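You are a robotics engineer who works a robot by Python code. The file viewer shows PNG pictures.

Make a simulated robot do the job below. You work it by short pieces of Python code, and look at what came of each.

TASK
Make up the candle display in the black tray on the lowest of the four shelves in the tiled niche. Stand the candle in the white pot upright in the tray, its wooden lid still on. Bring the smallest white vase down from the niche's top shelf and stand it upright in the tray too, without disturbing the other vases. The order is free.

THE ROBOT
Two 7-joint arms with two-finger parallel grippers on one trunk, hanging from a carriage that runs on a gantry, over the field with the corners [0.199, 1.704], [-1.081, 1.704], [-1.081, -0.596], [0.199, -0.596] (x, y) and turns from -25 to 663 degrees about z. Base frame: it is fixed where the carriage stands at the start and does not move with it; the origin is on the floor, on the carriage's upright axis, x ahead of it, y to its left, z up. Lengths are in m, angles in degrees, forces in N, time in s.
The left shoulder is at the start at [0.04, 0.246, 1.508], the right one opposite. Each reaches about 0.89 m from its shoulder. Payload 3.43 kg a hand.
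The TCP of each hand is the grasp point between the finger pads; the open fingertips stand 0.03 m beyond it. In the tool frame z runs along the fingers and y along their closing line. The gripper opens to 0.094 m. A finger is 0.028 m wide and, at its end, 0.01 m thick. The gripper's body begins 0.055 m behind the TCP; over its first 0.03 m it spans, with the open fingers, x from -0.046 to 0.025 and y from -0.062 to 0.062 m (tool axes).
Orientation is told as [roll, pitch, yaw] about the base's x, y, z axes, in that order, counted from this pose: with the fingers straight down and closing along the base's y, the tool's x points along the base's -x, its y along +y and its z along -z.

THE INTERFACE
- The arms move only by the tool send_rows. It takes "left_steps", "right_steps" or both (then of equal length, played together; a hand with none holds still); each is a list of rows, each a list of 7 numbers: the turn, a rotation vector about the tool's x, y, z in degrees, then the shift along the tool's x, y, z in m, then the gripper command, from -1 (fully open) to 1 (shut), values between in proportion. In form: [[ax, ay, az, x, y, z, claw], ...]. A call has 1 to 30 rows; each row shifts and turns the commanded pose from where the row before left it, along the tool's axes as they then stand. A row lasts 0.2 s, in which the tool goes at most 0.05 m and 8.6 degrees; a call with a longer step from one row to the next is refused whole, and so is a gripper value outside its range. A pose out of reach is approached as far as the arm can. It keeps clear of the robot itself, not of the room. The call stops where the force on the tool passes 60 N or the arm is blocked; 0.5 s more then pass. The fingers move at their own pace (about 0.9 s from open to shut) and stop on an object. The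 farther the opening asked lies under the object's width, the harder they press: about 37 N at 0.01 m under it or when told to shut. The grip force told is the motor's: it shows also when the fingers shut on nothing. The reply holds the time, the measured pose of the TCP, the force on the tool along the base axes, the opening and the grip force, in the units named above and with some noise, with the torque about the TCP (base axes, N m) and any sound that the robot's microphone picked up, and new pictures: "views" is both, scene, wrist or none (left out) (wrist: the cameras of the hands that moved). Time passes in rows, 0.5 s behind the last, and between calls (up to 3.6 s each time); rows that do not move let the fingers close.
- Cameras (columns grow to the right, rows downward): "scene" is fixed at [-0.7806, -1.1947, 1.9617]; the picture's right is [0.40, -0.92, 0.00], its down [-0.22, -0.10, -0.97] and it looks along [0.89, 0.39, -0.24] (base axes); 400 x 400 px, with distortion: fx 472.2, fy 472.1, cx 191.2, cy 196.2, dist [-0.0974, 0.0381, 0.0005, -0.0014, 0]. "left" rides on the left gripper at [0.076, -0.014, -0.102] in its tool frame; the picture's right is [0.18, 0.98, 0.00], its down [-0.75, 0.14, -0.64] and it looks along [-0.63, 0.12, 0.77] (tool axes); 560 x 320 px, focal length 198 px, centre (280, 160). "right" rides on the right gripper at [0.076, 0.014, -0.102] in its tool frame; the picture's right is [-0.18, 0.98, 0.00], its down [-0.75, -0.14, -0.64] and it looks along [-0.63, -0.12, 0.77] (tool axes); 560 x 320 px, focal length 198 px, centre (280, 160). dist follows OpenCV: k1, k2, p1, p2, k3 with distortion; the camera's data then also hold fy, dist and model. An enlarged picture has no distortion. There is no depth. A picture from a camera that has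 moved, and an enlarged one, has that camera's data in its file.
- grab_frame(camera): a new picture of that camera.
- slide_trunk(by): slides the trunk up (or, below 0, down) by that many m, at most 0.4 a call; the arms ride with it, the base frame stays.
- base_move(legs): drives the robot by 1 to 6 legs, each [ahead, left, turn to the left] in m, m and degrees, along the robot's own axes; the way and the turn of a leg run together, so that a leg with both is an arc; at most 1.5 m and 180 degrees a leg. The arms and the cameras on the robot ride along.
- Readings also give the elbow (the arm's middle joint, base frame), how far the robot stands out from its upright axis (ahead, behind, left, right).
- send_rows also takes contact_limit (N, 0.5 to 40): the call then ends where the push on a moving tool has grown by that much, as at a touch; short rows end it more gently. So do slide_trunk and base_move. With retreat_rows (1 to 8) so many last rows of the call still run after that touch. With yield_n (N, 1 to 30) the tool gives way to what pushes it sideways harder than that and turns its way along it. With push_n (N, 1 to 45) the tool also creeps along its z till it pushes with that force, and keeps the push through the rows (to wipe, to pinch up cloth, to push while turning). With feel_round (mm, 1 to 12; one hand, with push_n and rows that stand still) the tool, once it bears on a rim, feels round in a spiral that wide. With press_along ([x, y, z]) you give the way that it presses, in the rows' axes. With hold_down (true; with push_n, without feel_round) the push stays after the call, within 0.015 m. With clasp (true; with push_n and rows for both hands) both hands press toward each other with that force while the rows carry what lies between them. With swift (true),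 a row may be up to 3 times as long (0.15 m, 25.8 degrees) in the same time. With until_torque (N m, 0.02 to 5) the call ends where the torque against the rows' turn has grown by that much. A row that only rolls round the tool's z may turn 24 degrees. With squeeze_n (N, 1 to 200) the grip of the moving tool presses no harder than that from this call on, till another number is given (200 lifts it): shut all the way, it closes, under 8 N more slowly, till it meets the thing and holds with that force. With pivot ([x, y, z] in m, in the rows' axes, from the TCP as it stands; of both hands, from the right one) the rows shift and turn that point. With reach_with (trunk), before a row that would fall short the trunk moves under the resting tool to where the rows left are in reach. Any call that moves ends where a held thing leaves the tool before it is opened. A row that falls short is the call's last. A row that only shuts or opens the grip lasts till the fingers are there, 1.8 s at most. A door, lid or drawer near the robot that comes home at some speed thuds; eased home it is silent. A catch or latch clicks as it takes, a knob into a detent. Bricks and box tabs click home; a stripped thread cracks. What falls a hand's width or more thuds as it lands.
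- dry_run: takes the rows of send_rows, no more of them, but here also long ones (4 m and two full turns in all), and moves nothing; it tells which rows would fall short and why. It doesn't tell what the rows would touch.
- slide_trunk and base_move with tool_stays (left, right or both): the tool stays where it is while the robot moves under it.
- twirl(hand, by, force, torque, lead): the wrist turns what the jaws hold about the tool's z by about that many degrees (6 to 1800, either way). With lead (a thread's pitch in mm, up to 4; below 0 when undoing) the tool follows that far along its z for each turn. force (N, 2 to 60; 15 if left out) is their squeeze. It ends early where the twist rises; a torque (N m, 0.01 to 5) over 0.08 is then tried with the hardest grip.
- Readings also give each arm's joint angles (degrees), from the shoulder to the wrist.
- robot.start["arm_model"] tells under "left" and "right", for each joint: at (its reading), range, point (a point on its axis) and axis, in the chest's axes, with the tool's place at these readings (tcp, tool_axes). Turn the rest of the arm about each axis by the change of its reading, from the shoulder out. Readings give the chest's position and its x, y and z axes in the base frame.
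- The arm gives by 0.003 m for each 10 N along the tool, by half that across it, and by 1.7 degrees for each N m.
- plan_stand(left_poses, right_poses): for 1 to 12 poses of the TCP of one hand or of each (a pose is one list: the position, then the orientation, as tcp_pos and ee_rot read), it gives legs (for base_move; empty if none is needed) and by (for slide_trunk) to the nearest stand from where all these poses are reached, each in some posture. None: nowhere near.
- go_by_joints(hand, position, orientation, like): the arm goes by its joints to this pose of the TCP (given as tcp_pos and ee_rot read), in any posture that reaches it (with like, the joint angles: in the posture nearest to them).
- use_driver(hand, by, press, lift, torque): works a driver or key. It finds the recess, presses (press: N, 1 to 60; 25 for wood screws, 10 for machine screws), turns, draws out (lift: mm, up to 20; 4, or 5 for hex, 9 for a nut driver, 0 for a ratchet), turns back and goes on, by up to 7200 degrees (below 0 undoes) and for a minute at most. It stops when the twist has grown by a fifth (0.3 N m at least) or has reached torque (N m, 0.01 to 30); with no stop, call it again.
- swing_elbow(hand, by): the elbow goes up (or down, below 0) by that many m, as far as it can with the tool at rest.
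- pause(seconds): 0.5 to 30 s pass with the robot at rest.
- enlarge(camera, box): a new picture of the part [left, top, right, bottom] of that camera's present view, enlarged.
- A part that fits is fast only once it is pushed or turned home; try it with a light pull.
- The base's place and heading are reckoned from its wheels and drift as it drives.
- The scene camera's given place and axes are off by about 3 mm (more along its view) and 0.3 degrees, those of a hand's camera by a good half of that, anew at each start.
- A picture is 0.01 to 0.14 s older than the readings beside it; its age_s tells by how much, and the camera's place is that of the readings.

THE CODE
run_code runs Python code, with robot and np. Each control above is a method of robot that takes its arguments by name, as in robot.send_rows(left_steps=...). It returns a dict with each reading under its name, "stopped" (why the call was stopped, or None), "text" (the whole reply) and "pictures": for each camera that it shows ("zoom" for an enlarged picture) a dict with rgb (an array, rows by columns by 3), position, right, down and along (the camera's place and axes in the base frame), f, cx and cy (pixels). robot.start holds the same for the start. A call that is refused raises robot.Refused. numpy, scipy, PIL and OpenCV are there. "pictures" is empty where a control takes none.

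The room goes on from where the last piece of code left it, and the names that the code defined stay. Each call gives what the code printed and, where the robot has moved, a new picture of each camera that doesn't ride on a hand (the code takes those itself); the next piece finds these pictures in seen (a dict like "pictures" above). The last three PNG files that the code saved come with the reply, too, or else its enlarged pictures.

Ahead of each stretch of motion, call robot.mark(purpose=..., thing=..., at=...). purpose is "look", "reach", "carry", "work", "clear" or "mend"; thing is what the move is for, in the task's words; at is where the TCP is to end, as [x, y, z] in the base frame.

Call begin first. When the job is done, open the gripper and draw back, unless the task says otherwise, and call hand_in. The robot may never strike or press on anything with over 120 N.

Request:
begin()

```text
The code runs in /workdir/runs/start0.
clock: 0.0
left_tcp_pos: [0.507, -0.0421, 1.1517]
left_ee_rot: [0.0, 0.0, 0.0]
left_contact_force: [0.6, 0.1, 0.1]
left_ft_torque: [0.01, 0.01, 0.02]
left_gripper_width: 0.0944
left_grasp_force: 0.0
left_joint angles: [29.8, -12.8, -35.4, 80.0, 19.9, -112.7, 18.2]
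left_elbow: [0.227, 0.1481, 1.2388]
right_tcp_pos: [0.3383, -0.4695, 1.2333]
right_ee_rot: [0.0, 0.0, 0.0]
right_contact_force: [-0.5, -0.1, -0.4]
right_ft_torque: [-0.02, -0.02, 0.0]
right_gripper_width: 0.0939
right_grasp_force: 0.0
right_joint angles: [-16.2, 95.2, 11.0, 119.4, -83.0, 1.8, 120.8]
right_elbow: [0.0803, -0.5823, 1.5379]
trunk travel left (down, up): [-0.661, 0.12]
robot x, y, heading: [-0.0012, 0.0015, 0.1]
stands out: [0.556, 0.094, 0.315, 0.655]
chest position: [0.0, -0.0001, 1.5084]
chest axes: [[1.0, 0.0, 0.0], [0.0, 1.0, 0.0], [0.0, 0.0, 1.0]]
at 0 s; pictures: scene
```

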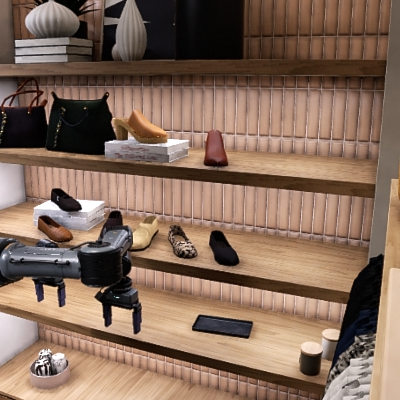

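```python
from PIL import Image
import json
print(robot.start.keys())
print(json.dumps(robot.start['arm_model'],default=lambda o:np.array(o).tolist()))
def save(p,name,s=1):
    im=Image.fromarray(np.asarray(p['rgb']).astype(np.uint8))
    if s!=1: im=im.resize((int(im.width*s),int(im.height*s)),Image.LANCZOS)
    im.save(name)
def info(p): return {k:(np.round(v,4).tolist() if not isinstance(v,str) else v) for k,v in p.items() if k!='rgb'}
sc=robot.grab_frame(camera='scene')['pictures']['scene']; save(sc,'scene.png',2.5); print(info(sc))
l0=robot.grab_frame(camera='left')['pictures']['left']; save(l0,'l.png',2); print(info(l0))
r0=robot.grab_frame(camera='right')['pictures']['right']; save(r0,'r.png',2); print(info(r0))
```

```text
dict_keys(['stopped', 'text', 'clock', 'left_tcp_pos', 'left_ee_rot', 'left_contact_force', 'left_ft_torque', 'left_gripper_width', 'left_grasp_force', 'left_joint angles', 'left_elbow', 'right_tcp_pos', 'right_ee_rot', 'right_contact_force', 'right_ft_torque', 'right_gripper_width', 'right_grasp_force', 'right_joint angles', 'right_elbow', 'trunk travel left (down, up)', 'robot x, y, heading', 'stands out', 'chest position', 'chest axes', 'pictures', 'arm_model'])
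{"left": {"at": [29.85, -12.83, -35.44, 80.01, 19.95, -112.67, 18.23], "range": [[-66.0, 170.0], [-23.0, 147.0], [-147.0, 147.0], [2.0, 144.0], [-84.0, 84.0], [-115.0, 115.0], [-172.0, 172.0]], "point": [[0.04, 0.1732, 0.0], [0.04, 0.2462, 0.0], [0.0893, 0.2236, -0.0859], [0.2245, 0.1532, -0.2703], [0.4389, -0.019, -0.1965], [0.5074, -0.0416, -0.1664], [0.5074, -0.0416, -0.2214]], "axis": [[0.0, -1.0, 0.0], [0.8673, 0.0, 0.4977], [-0.4853, 0.2221, 0.8457], [-0.593, -0.7944, -0.1316], [-0.3664, 0.1207, 0.9226], [-0.3128, -0.9498, 0.0], [-0.0003, 0.0001, 1.0]], "slides": [false, false, false, false, false, false, false], "tcp": [0.5075, -0.0416, -0.3564], "tool_axes": [[-1.0, 0.0, -0.0003], [0.0, 1.0, -0.0001], [0.0003, -0.0001, -1.0]]}, "right": {"at": [-16.19, 95.23, 11.02, 119.42, -82.99, 1.8, 120.8], "range": [[-66.0, 170.0], [-23.0, 147.0], [-147.0, 147.0], [2.0, 144.0], [-84.0, 84.0], [-115.0, 115.0], [-172.0, 172.0]], "point": [[0.04, -0.1732, 0.0], [0.04, -0.2462, 0.0], [0.0426, -0.3474, 0.0089], [0.0797, -0.583, 0.0268], [0.3377, -0.4671, -0.0068], [0.3389, -0.4693, -0.0849], [0.3389, -0.4693, -0.1399]], "axis": [[0.0, -1.0, 0.0], [-0.9603, 0.0, 0.2789], [0.0254, -0.9958, 0.0875], [0.089, 0.0894, 0.992], [0.5113, -0.8588, 0.0316], [0.8593, 0.5115, -0.0002], [0.0, -0.0002, -1.0]], "slides": [false, false, false, false, false, false, false], "tcp": [0.3389, -0.4693, -0.2749], "tool_axes": [[-1.0, 0.0006, 0.0], [0.0006, 1.0, -0.0002], [0.0, -0.0002, -1.0]]}}
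{'position': [-0.7806, -1.1947, 1.9617], 'right': [0.3996, -0.9167, 0.0], 'down': [-0.2209, -0.0963, -0.9705], 'along': [0.8897, 0.3878, -0.241], 'f': 472.2, 'cx': 191.2, 'cy': 196.2, 'fy': 472.1, 'dist': [-0.0974, 0.0381, 0.0005, -0.0014, 0.0], 'model': 'radial', 'age_s': 0.071}
{'position': [0.4311, -0.0562, 1.2552], 'right': [-0.1856, 0.9826, -0.0009], 'down': [0.7538, 0.1429, 0.6415], 'along': [0.6304, 0.1184, -0.7672], 'f': 198.3, 'cx': 280.0, 'cy': 160.0, 'age_s': 0.026}
{'position': [0.2639, -0.455, 1.337], 'right': [0.1876, 0.9823, -0.0013], 'down': [0.7532, -0.1429, 0.642], 'along': [0.6304, -0.1215, -0.7667], 'f': 198.3, 'cx': 280.0, 'cy': 160.0, 'age_s': 0.021}
at 0 s; pictures: scene.png, l.png, r.png
```

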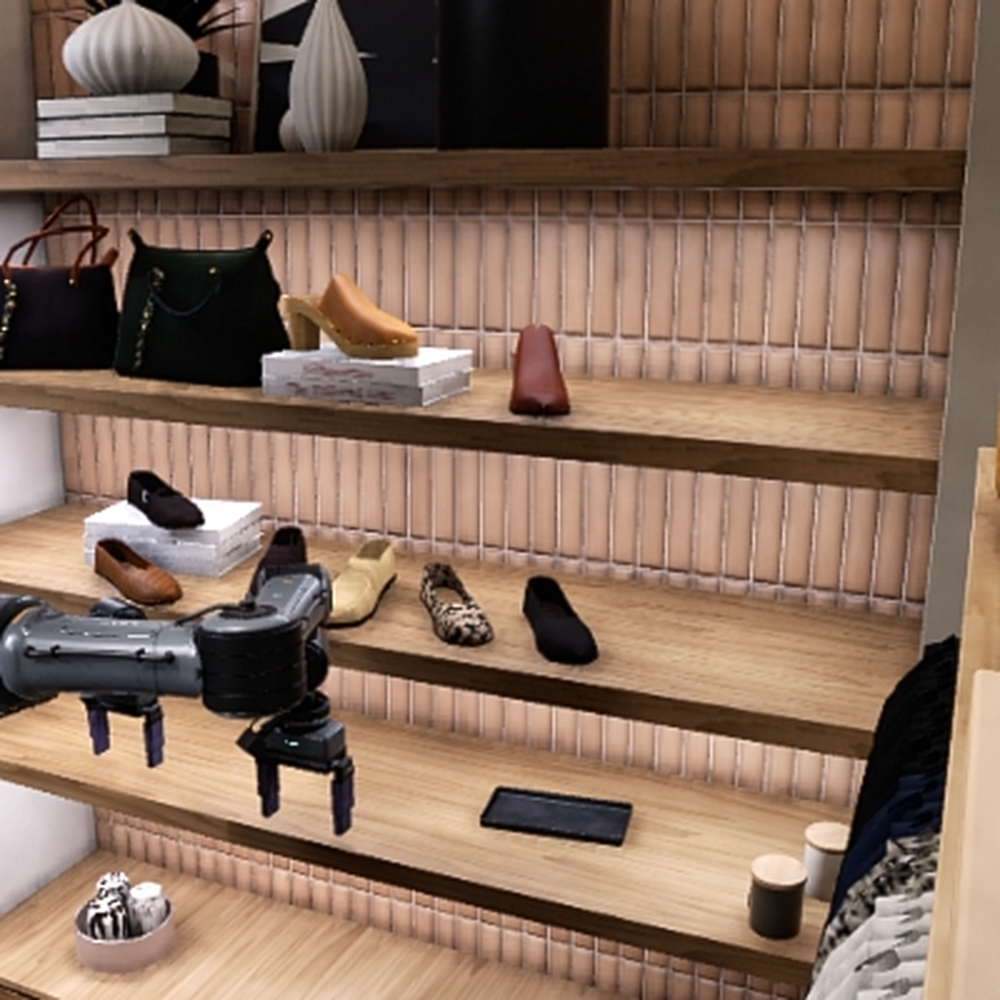

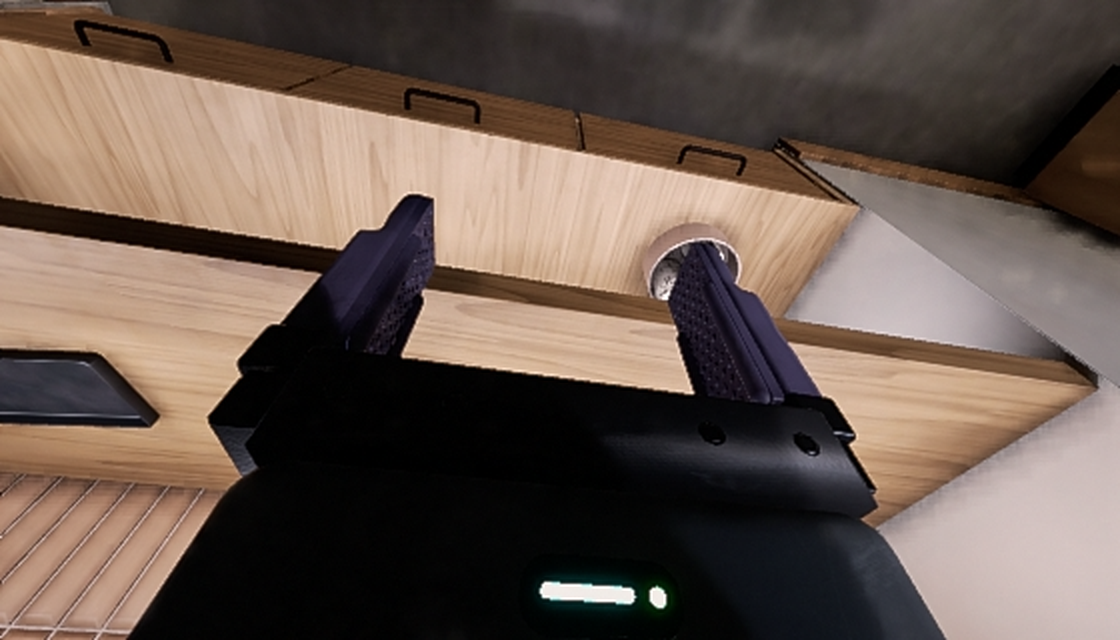

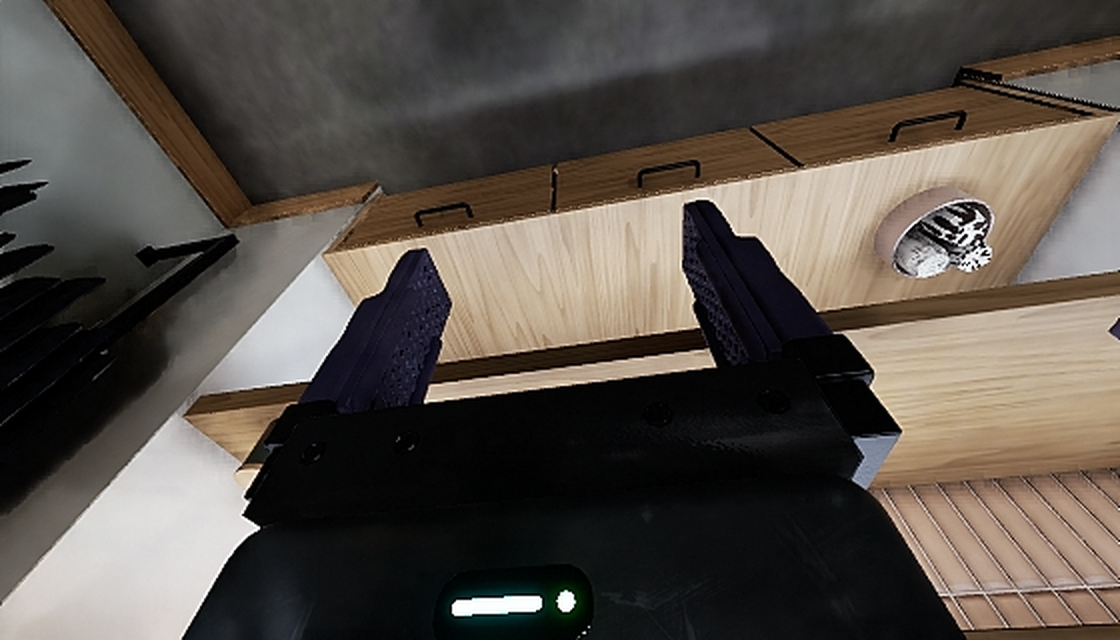

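```python
Z={}
for n,b in dict(top=[85,0,175,90],cand=[285,310,365,390],tray=[180,290,265,375]).items():
    Z[n]=robot.enlarge(camera='scene',box=b)['pictures']['zoom']; print(Z[n]['rgb'].shape,info(Z[n])); save(Z[n],n+'.png',1000/Z[n]['rgb'].shape[1])
```

```text
(400, 400, 3) {'position': [-0.7806, -1.1947, 1.9617], 'right': [0.3996, -0.9167, 0.0], 'down': [-0.2209, -0.0963, -0.9705], 'along': [0.8897, 0.3878, -0.241], 'f': 2017.3, 'cx': 466.0, 'cy': 856.1, 'age_s': 0.071}
(400, 400, 3) {'position': [-0.7806, -1.1947, 1.9617], 'right': [0.3996, -0.9167, 0.0], 'down': [-0.2209, -0.0963, -0.9705], 'along': [0.8897, 0.3878, -0.241], 'f': 2236.9, 'cx': -448.6, 'cy': -544.5, 'age_s': 0.071}
(400, 400, 3) {'position': [-0.7806, -1.1947, 1.9617], 'right': [0.3996, -0.9167, 0.0], 'down': [-0.2209, -0.0963, -0.9705], 'along': [0.8897, 0.3878, -0.241], 'f': 2157.8, 'cx': 54.0, 'cy': -430.3, 'age_s': 0.071}
at 0 s; pictures: top.png, cand.png, tray.png
```

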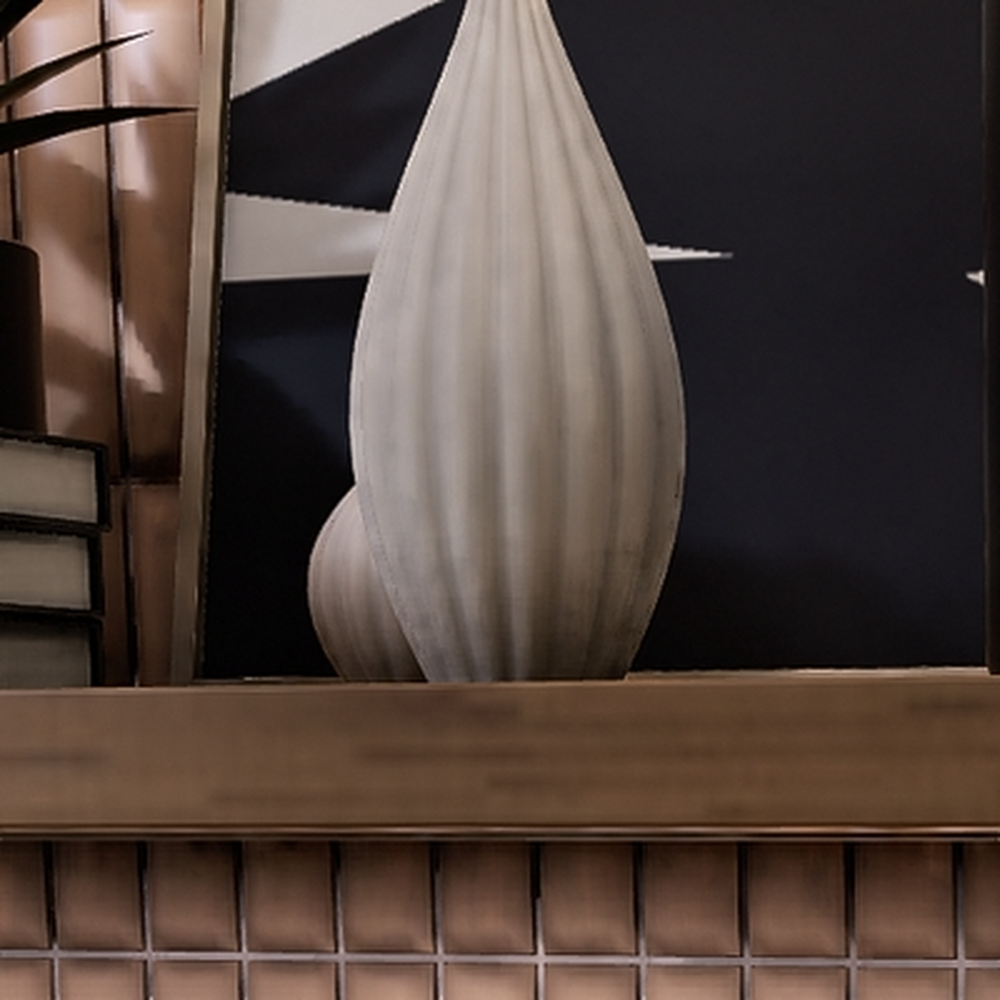

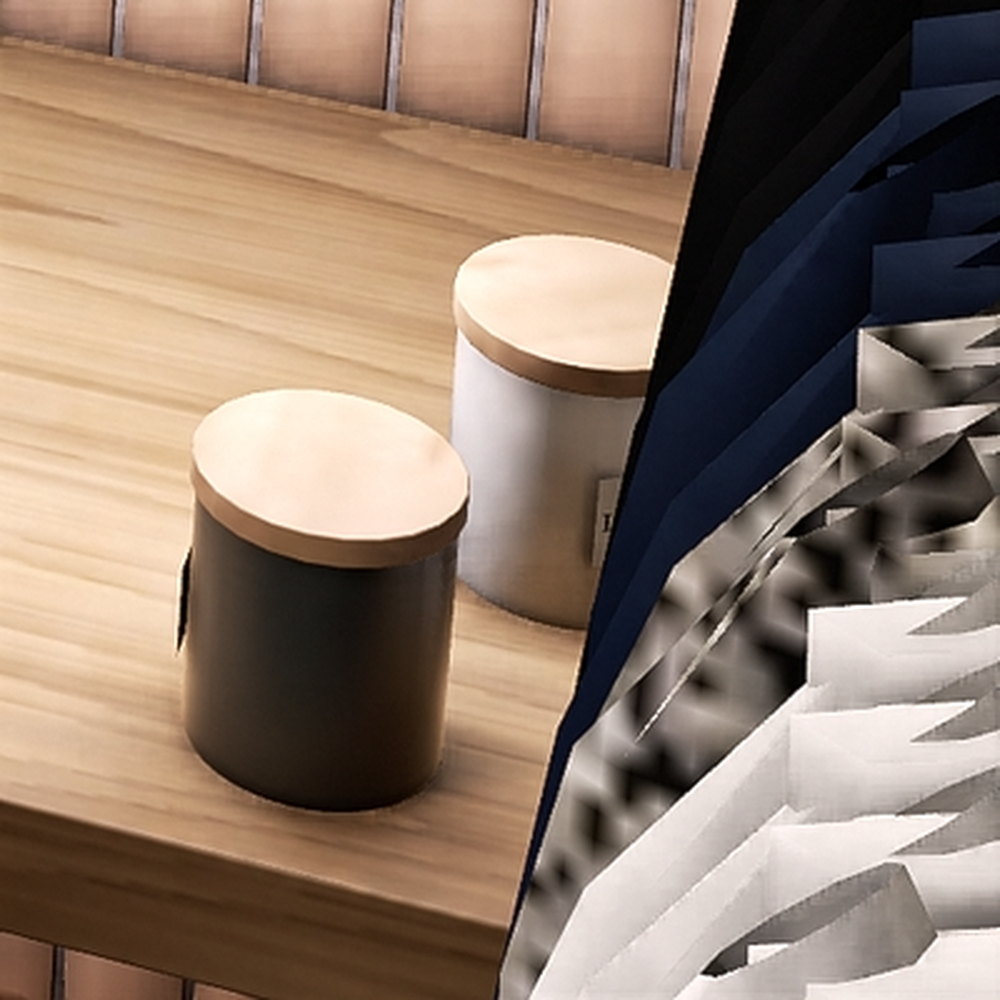

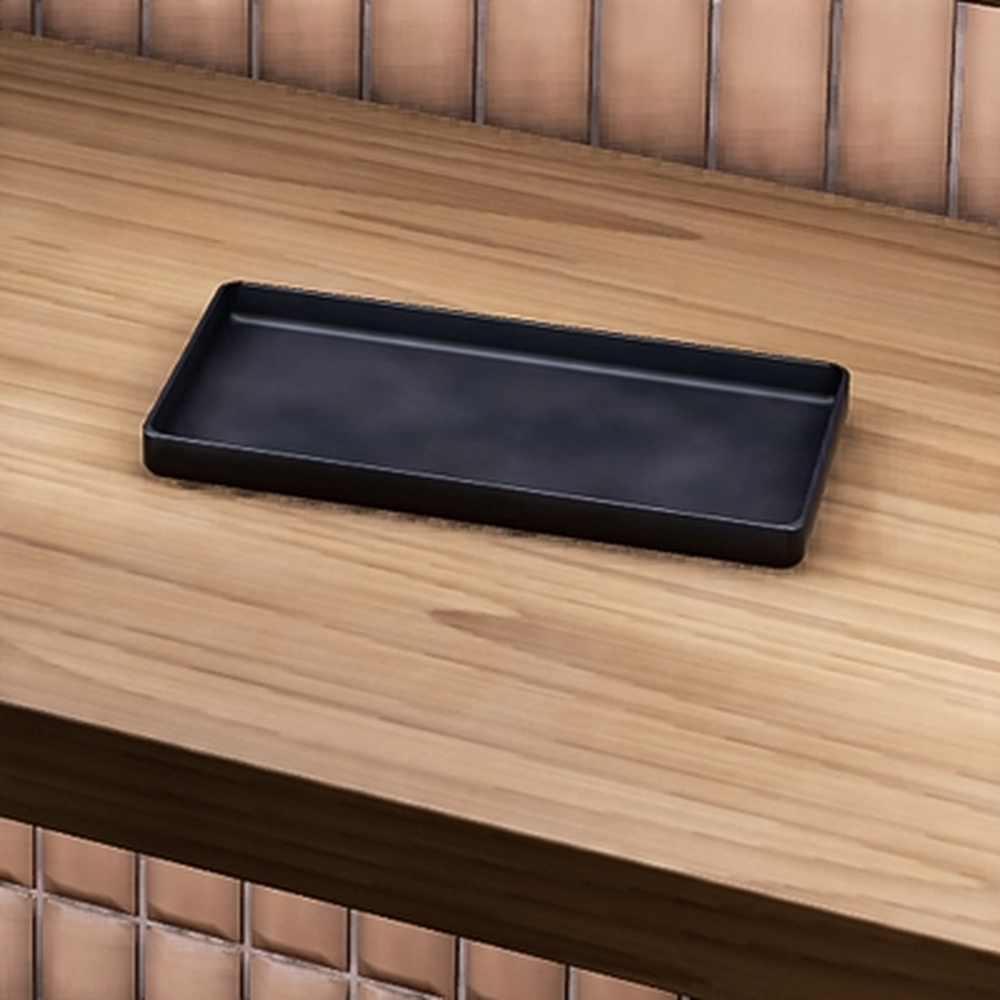

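```python
import cv2
def ray(p,u,v,s=1):
    # pixel coords in an image scaled by s
    u=u/s; v=v/s
    if 'dist' in p and p.get('dist') is not None:
        K=np.array([[p['f'],0,p['cx']],[0,p.get('fy',p['f']),p['cy']],[0,0,1.]])
        x,y=cv2.undistortPoints(np.array([[[u,v]]],float),K,np.array(p['dist']))[0,0]
    else:
        x=(u-p['cx'])/p['f']; y=(v-p['cy'])/p['f']
    d=np.array(p['along'])+x*np.array(p['right'])+y*np.array(p['down'])
    return np.array(p['position'],float), d/np.linalg.norm(d)
def tri(*rs):
    A=np.zeros((3,3));b=np.zeros(3)
    for o,d in rs:
        M=np.eye(3)-np.outer(d,d);A+=M;b+=M@o
    X=np.linalg.solve(A,b)
    return X,[round(float(np.linalg.norm(np.cross(X-o,d))),4) for o,d in rs]
def hit(r,ax,val):
    o,d=r; return o+d*(val-o[ax])/d[ax]
def proj(p,X,s=1):
    v=np.array(X)-np.array(p['position']); z=v@np.array(p['along'])
    x=v@np.array(p['right'])/z;y=v@np.array(p['down'])/z
    if p.get('dist') is not None:
        k1,k2,p1,p2,k3=p['dist'];r2=x*x+y*y;k=1+k1*r2+k2*r2*r2
        x,y=x*k+2*p1*x*y+p2*(r2+2*x*x),y*k+p1*(r2+2*y*y)+2*p2*x*y
    return np.stack([(p['cx']+p['f']*x)*s,(p['cy']+p['f']*y)*s],-1)
def zoom(cam,box,name,w=1000):
    z=robot.enlarge(camera=cam,box=box)['pictures']['zoom']; Z[name]=z; z['s']=w/z['rgb'].shape[1]; save(z,name+'.png',z['s']); print(name,z['rgb'].shape,z['s']); return z
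for n in Z: Z[n]['s']=2.5
def zr(n,u,v): return ray(Z[n],u,v,Z[n]['s'])
np.set_printoptions(precision=4,suppress=True)
zoom('left',[0,90,160,250],'lz')
zoom('right',[70,110,210,280],'rz')
zoom('left',[420,90,560,280],'lz2')
```

```text
lz (320, 560, 3) 1.7857142857142858
rz (320, 560, 3) 1.7857142857142858
lz2 (320, 560, 3) 1.7857142857142858
at 0 s; pictures: lz.png, rz.png, lz2.png
```

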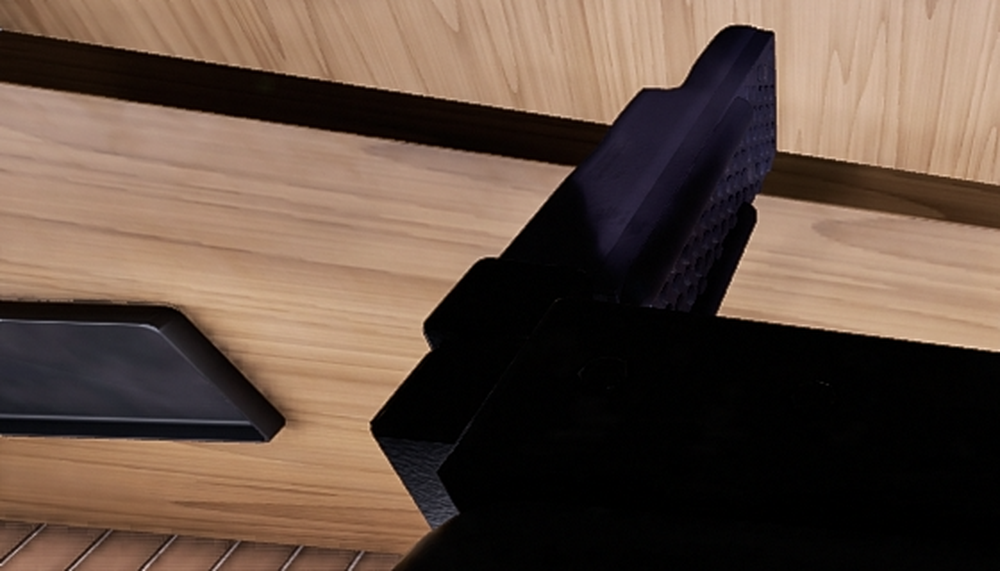

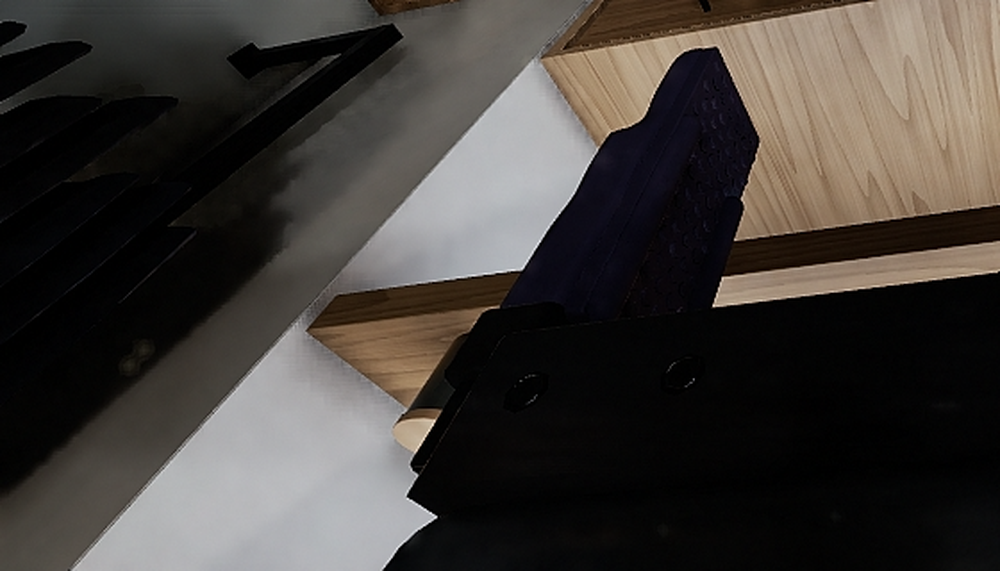

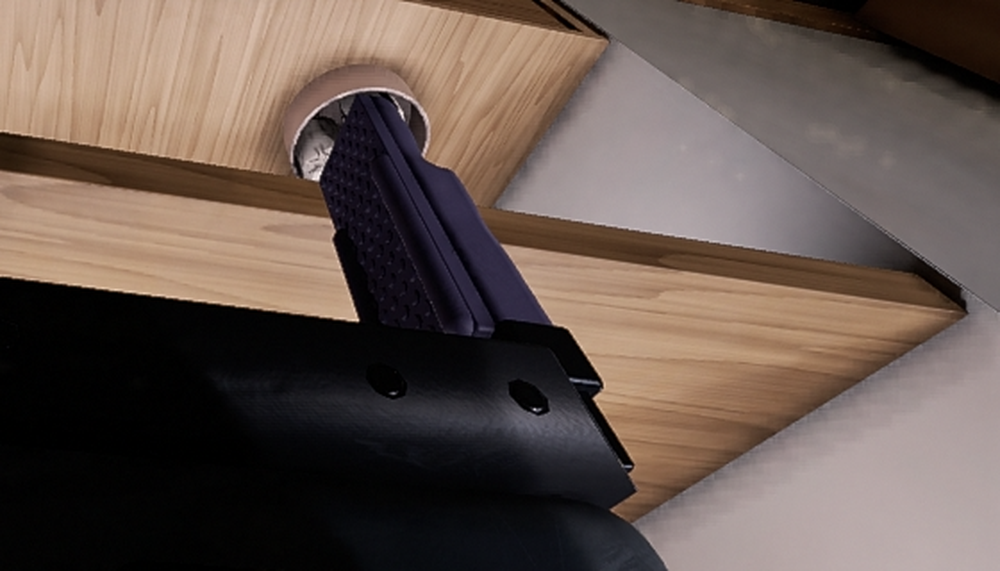

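```python
A=tri(zr('tray',146,431),zr('lz',155,325));B=tri(zr('tray',230,283),zr('lz',267,441));print('tray top corners',A,B)
print('tray bottom',tri(zr('tray',148,472),zr('lz',177,308)))
zt=(A[0][2]+B[0][2])/2
for uv in [(143,432),(228,280),(851,366),(803,531)]: print(hit(zr('tray',*uv),2,zt))
def line(ra,rb,rc,rd,y):
    n1=np.cross(ra[1],rb[1]);n2=np.cross(rc[1],rd[1])
    return np.linalg.solve(np.array([n1,n2,[0,1,0]]),[n1@ra[0],n2@rc[0],y])
for y in(-.8,-.4,0,.4):
    print('edge',line(zr('tray',0,700),zr('tray',1000,950),zr('lz',0,82),zr('lz',1000,227),y), line(zr('tray',0,818),zr('tray',700,997),zr('lz',0,29),zr('lz',1000,184),y), 'back',line(zr('tray',0,30),zr('tray',1000,228),zr('lz',0,522),zr('lz',400,553),y))
```

```text
tray top corners (array([ 0.8281, -0.4966,  0.9629]), [0.0042, 0.0042]) (array([ 0.9415, -0.4827,  0.9639]), [0.0034, 0.0034])
tray bottom (array([ 0.8286, -0.4973,  0.9472]), [0.0035, 0.0035])
[ 0.8341 -0.494   0.9634]
[ 0.9509 -0.4787  0.9634]
[ 0.9824 -0.7151  0.9634]
[ 0.8643 -0.7321  0.9634]
edge [ 0.6645 -0.8     0.9572] [ 0.6632 -0.8     0.9149] back [ 1.1807 -0.8     0.9255]
edge [ 0.6578 -0.4     0.9631] [ 0.6619 -0.4     0.9156] back [ 1.2414 -0.4     0.895 ]
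edge [0.6511 0.     0.969 ] [0.6607 0.     0.9162] back [1.3022 0.     0.8645]
edge [0.6444 0.4    0.9749] [0.6594 0.4    0.9169] back [1.363 0.4   0.834]
at 0 s; pictures: none, as the robot has not moved
```

```python
for z in (0.945,0.955):
  print('z',z)
  print('left cam edge',hit(zr('lz',0,82),2,z),hit(zr('lz',1000,227),2,z),hit(zr('lz2',966,314),2,z),hit(zr('lz2',636,522),2,z))
  print('right cam edge',hit(zr('rz',306,331),2,z),hit(zr('rz',1000,241),2,z),hit(ray(r0,1120,298,2),2,z),hit(zr('rz',405,405),2,z))
  print('scene edge',hit(zr('tray',0,700),2,z),hit(zr('tray',1000,950),2,z),hit(zr('cand',0,801),2,z),hit(zr('cand',505,930),2,z))
  print('back',hit(zr('tray',0,30),2,z),hit(zr('lz',0,522),2,z),hit(zr('lz',400,553),2,z),hit(ray(r0,1120,468,2),2,z))
for n,uv in dict(s2top=(870,731),s2bot=(868,760),s3top=(937,461),s3bot=(935,494),s4top=(965,151),s4bot=(963,192),s4topL=(0,161),s3topL=(0,381)).items():
    print(n,hit(ray(sc,*uv,2.5),0,0.672))
zoom('scene',[0,0,130,130],'top2')
zoom('scene',[270,170,400,400],'rside')
zoom('scene',[20,260,150,350],'fing')
```

```text
z 0.945
left cam edge [ 0.6722 -0.4964  0.945 ] [ 0.6696 -0.0114  0.945 ] [0.6717 0.6399 0.945 ] [1.0582 0.6465 0.945 ]
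right cam edge [ 0.6735 -1.159   0.945 ] [ 0.6744 -0.4834  0.945 ] [0.68   0.1658 0.945 ] [ 0.809  -1.1573  0.945 ]
scene edge [ 0.6833 -0.5071  0.945 ] [ 0.6817 -0.851   0.945 ] [ 0.6786 -0.9196  0.945 ] [ 0.6767 -1.0646  0.945 ]
back [ 1.1478 -0.2911  0.945 ] [ 1.1368 -0.7811  0.945 ] [ 1.1311 -0.4679  0.945 ] [1.1357 0.4433 0.945 ]
z 0.955
left cam edge [ 0.6644 -0.4822  0.955 ] [ 0.6619 -0.0129  0.955 ] [0.6639 0.6174 0.955 ] [1.038  0.6239 0.955 ]
right cam edge [ 0.663  -1.1411  0.955 ] [ 0.6639 -0.4827  0.955 ] [0.6693 0.1499 0.955 ] [ 0.7951 -1.1394  0.955 ]
scene edge [ 0.6689 -0.5139  0.955 ] [ 0.6674 -0.8544  0.955 ] [ 0.6642 -0.9223  0.955 ] [ 0.6624 -1.0659  0.955 ]
back [ 1.1288 -0.3     0.955 ] [ 1.1141 -0.7577  0.955 ] [ 1.1085 -0.4546  0.955 ] [1.1134 0.4204 0.955 ]
s2top [ 0.672  -1.1077  1.3062]
s2bot [ 0.672  -1.1088  1.2656]
s3top [ 0.672  -1.1561  1.6634]
s3bot [ 0.672  -1.1573  1.6231]
s4top [ 0.672  -1.1584  2.0203]
s4bot [ 0.672  -1.1596  1.9752]
s4topL [0.672  0.2701 2.028 ]
s3topL [0.672  0.3107 1.6707]
top2 (400, 400, 3) 2.5
rside (400, 400, 3) 2.5
fing (400, 400, 3) 2.5
at 0 s; pictures: top2.png, rside.png, fing.png
```

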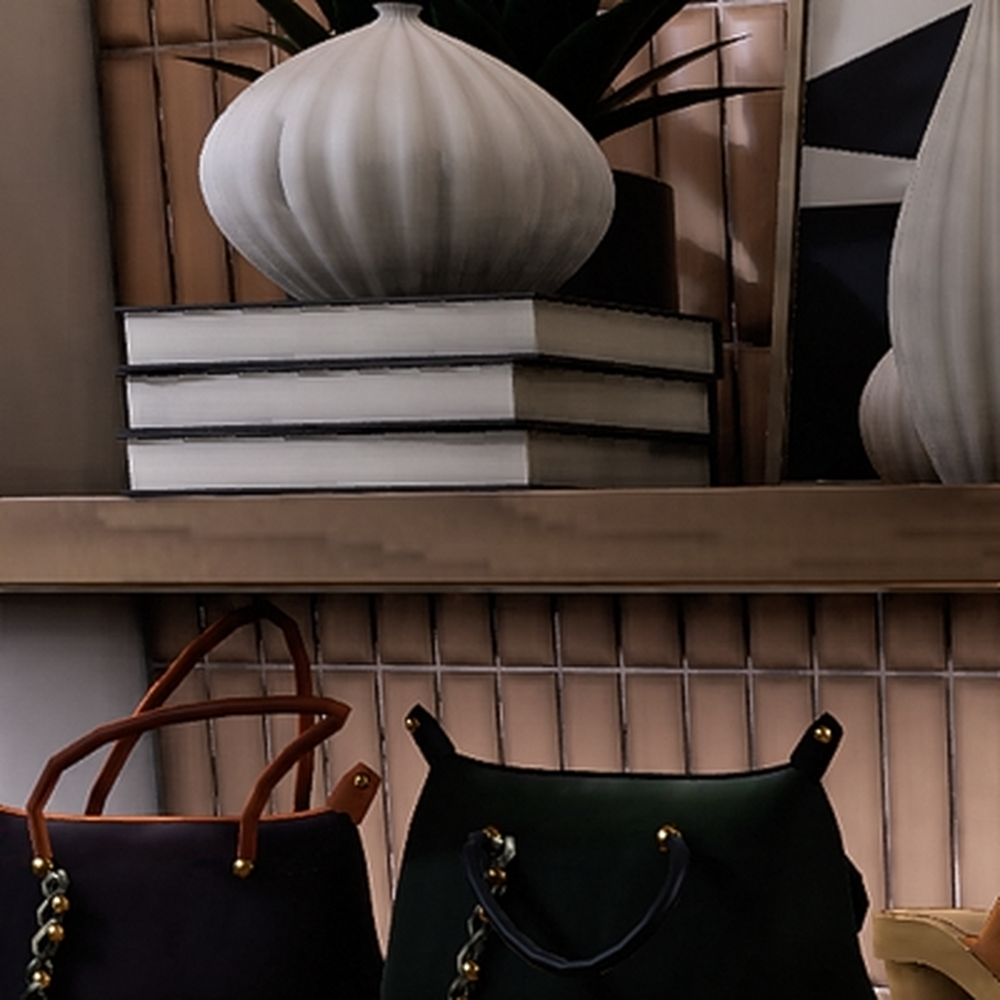

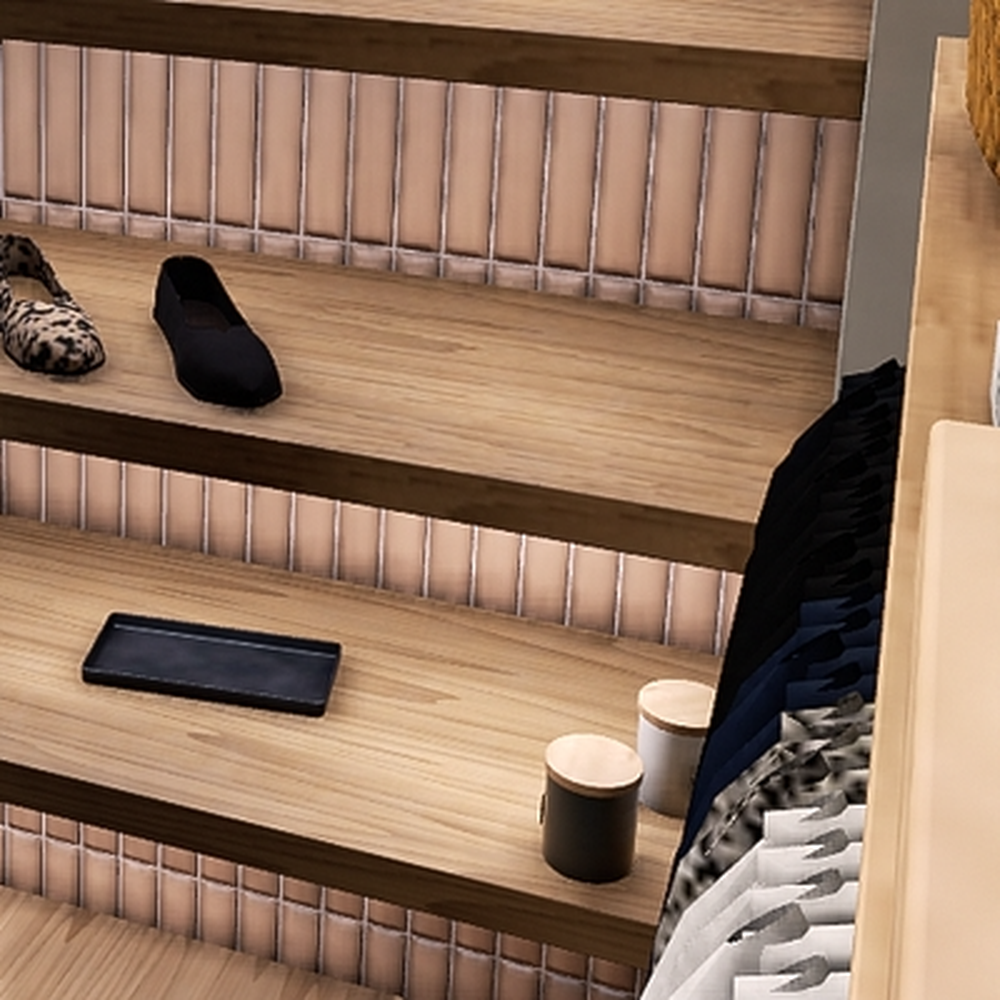

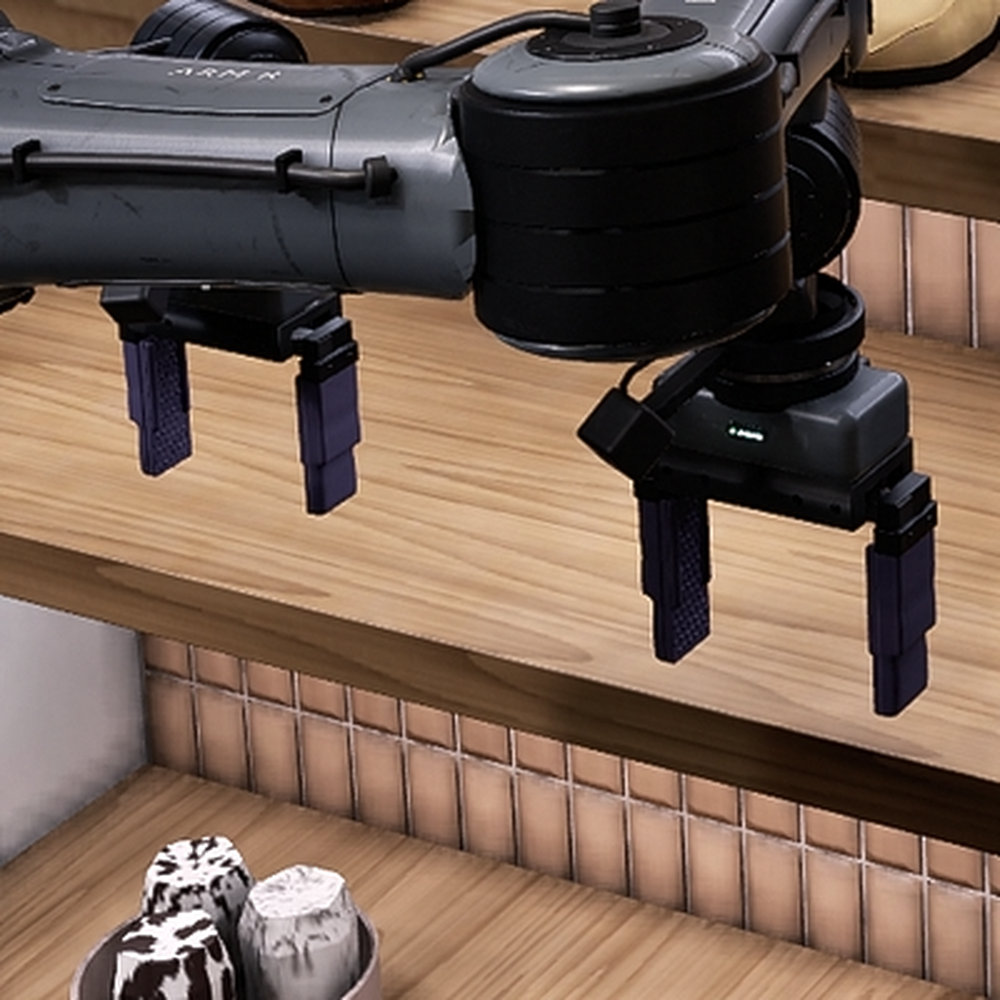

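```python
from scipy.spatial.transform import Rotation as Ro, Slerp
from scipy.optimize import least_squares
st=robot.start
for h in('left','right'):
    P=np.array(st[h+'_tcp_pos'])
    for dy in(0.052,-0.052):
        print(h,proj(Z['fing'],P+[0,dy,-0.03],2.5))
def cr(r,w,t): return r[0]+t,Ro.from_rotvec(w).apply(r[1])
def pd(r,X): return np.cross(X-r[0],r[1])/np.linalg.norm(X-r[0])
def ld(r,X,ax):
    e=np.eye(3)[ax];n=np.cross(e,X-r[0]);return [n@r[1]/np.linalg.norm(n)]
def res(p):
    S=lambda r:cr(r,p[0:3],p[3:6]);L=lambda r:cr(r,p[6:9],p[9:12]);R=lambda r:cr(r,p[12:15],p[15:18])
    xf,z1,xb,yr,z4,th=p[18:24];TA=p[24:27];TB=np.r_[p[27:29],p[26]]
    o=[]
    E=np.array([xf,0,z1]);Bk=np.array([xb,0,z1]);Eb=E-[0,0,th]
    for r in [S(zr('tray',0,700)),S(zr('tray',1000,950)),S(zr('cand',0,801)),S(zr('cand',505,930)),S(zr('fing',0,531)),L(zr('lz',0,82)),L(zr('lz',1000,227)),L(zr('lz2',966,314)),R(zr('rz',306,331)),R(zr('rz',1000,241)),R(ray(r0,1120,298,2))]: o+=ld(r,E,1)
    for r in [S(zr('tray',0,818)),S(zr('tray',700,997)),L(zr('lz',0,29)),L(zr('lz',1000,184)),R(zr('rz',337,295))]: o+=ld(r,Eb,1)
    for r in [S(zr('tray',0,30)),S(zr('tray',1000,228)),S(zr('cand',0,37)),S(zr('cand',690,172)),L(zr('lz',0,522)),L(zr('lz',400,553)),R(ray(r0,1120,468,2))]: o+=ld(r,Bk,1)
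    for r in [S(zr('top',0,688)),S(zr('top2',0,497)),S(ray(sc,965,151,2.5))]: o+=ld(r,np.array([xf,0,z4]),1)
    o+=list(pd(R(zr('rz',306,331)),np.array([xf,yr,z1])))
    o+=list(pd(S(zr('tray',146,431)),TA))+list(pd(L(zr('lz',155,325)),TA)/2)+list(pd(S(zr('tray',230,283)),TB))+list(pd(L(zr('lz',267,441)),TB)/2)
    for h,dy,uv in[('left',.052,(166,465)),('left',-.052,(332,503)),('right',.052,(682,646)),('right',-.052,(900,700))]:
        o+=list(pd(S(zr('fing',*uv)),np.array(st[h+'_tcp_pos'])+[0,dy,-.03]))
    return np.r_[np.array(o)/0.001,p[0:3]/.005,p[3:6]/.004,p[6:9]/.004,p[9:12]/.002,p[12:15]/.004,p[15:18]/.002]
p0=np.r_[np.zeros(18),.67,.95,1.12,-1.15,2.02,.04,.83,-.49,.963,.95,-.48]
s=least_squares(res,p0);pb=s.x;print(pb,s.fun)
def zs(n,u,v): return cr(zr(n,u,v),pb[:3],pb[3:6])
z1=pb[19]
for uv in [(143,432),(228,280),(851,366),(803,531)]: print(hit(zs('tray',*uv),2,pb[26]))
# candles
def circ_res(rs,c,r,z): return [np.linalg.norm(hit(q,2,z)[:2]-c)-r for q in rs]
db=[zs('cand',*u) for u in[(186,735),(215,775),(270,802),(340,810),(400,799),(440,765)]]
dt=[zs('cand',*u) for u in[(191,455),(230,402),(305,389),(400,407),(468,480),(440,522),(360,539),(260,520)]]
wt=[zs('cand',*u) for u in[(454,290),(490,248),(560,234),(640,249),(640,370),(560,364),(490,337)]]
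wb=[zs('cand',*u) for u in[(460,582),(510,614),(580,629)]]
s=least_squares(lambda p:np.r_[circ_res(db,p[:2],p[2],z1),circ_res(dt,p[:2],p[3],z1+p[4])],[.75,-1,.04,.04,.09]);print('dark',s.x,s.fun);dk=s.x
s=least_squares(lambda p:np.r_[circ_res(wb,p[:2],p[2]-.002,z1),circ_res(wt,p[:2],p[2],z1+p[3])],[.85,-1,.04,.09]);print('white',s.x,s.fun);wh=s.x
for x in(.75,.8,.85,.9,.95,1.):
    print(x,'tall',hit(zs('top',350,430),0,x),hit(zs('top',686,430),0,x),'small left',hit(zs('top',307,590),0,x))
print('books',hit(zs('top2',530,490),0,.69),hit(zs('top2',715,400),0,.9))
```

```text
left [158.8004 480.4896]
left [322.8313 518.8503]
right [674.1276 662.0848]
right [890.8337 714.4758]
[-0.0044  0.0014  0.0023 -0.0011  0.0025 -0.0003  0.0032  0.0011  0.001
  0.0017 -0.0001  0.0005  0.0004  0.0005  0.0041 -0.0021 -0.     -0.001
  0.6731  0.9438  1.1328 -1.1561  2.0188  0.0436  0.8267 -0.494   0.9596
  0.9409 -0.4804] [-0.0418 -0.4845  0.3382  0.526   0.5913 -1.1572  2.081  -1.9809 -0.4668
  1.1356 -1.8388  0.4372 -0.257  -0.4242  0.2006  0.0506  0.0814 -0.1683
  0.1395 -0.2796 -1.0974  0.4344  0.8717 -0.558  -0.225   0.6082 -0.2625
 -0.294   0.2502 -0.0429 -0.3698 -0.3266  0.4338  0.4031 -0.0187  0.1822
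 -0.1416  0.2127 -0.2248 -0.1835 -0.1228 -0.0645  0.2465  0.2539 -0.1325
 -0.046  -0.2635  0.2233 -0.2754  0.0486 -0.0871 -0.1947 -0.3009 -0.8735
  0.2799  0.459  -0.266   0.6243 -0.0688  0.8055  0.2636  0.2551  0.8339
 -0.0334  0.2397  0.0986  0.1162  1.0172 -1.0634 -0.     -0.4861]
[ 0.8272 -0.4935  0.9596]
[ 0.9434 -0.478   0.9596]
[ 0.9771 -0.7134  0.9596]
[ 0.8595 -0.7306  0.9596]
dark [ 0.7423 -0.9963  0.0378  0.04    0.0915] [-0.0008  0.0009  0.0009 -0.0008 -0.0008  0.0007  0.0002 -0.0011 -0.0004
  0.0015 -0.0003 -0.0005 -0.0003  0.0009]
white [ 0.867  -1.0545  0.0403  0.0908] [ 0.0001  0.0006 -0.0007 -0.0001 -0.0018  0.0005  0.0008 -0.001   0.0002
  0.0012]
0.75 tall [ 0.75   -0.2191  2.1052] [ 0.75   -0.3482  2.1014] small left [ 0.75   -0.1997  2.0538]
0.8 tall [ 0.8    -0.1874  2.1099] [ 0.8    -0.3207  2.106 ] small left [ 0.8    -0.1673  2.0568]
0.85 tall [ 0.85   -0.1556  2.1146] [ 0.85   -0.2931  2.1105] small left [ 0.85   -0.1349  2.0598]
0.9 tall [ 0.9    -0.1238  2.1193] [ 0.9    -0.2656  2.1151] small left [ 0.9    -0.1025  2.0628]
0.95 tall [ 0.95   -0.0921  2.124 ] [ 0.95   -0.238   2.1197] small left [ 0.95   -0.0701  2.0658]
1.0 tall [ 1.     -0.0603  2.1287] [ 1.     -0.2105  2.1243] small left [ 1.     -0.0377  2.0689]
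books [ 0.69   -0.0439  2.02  ] [ 0.9    -0.0096  2.075 ]
at 0 s; pictures: none, as the robot has not moved
```

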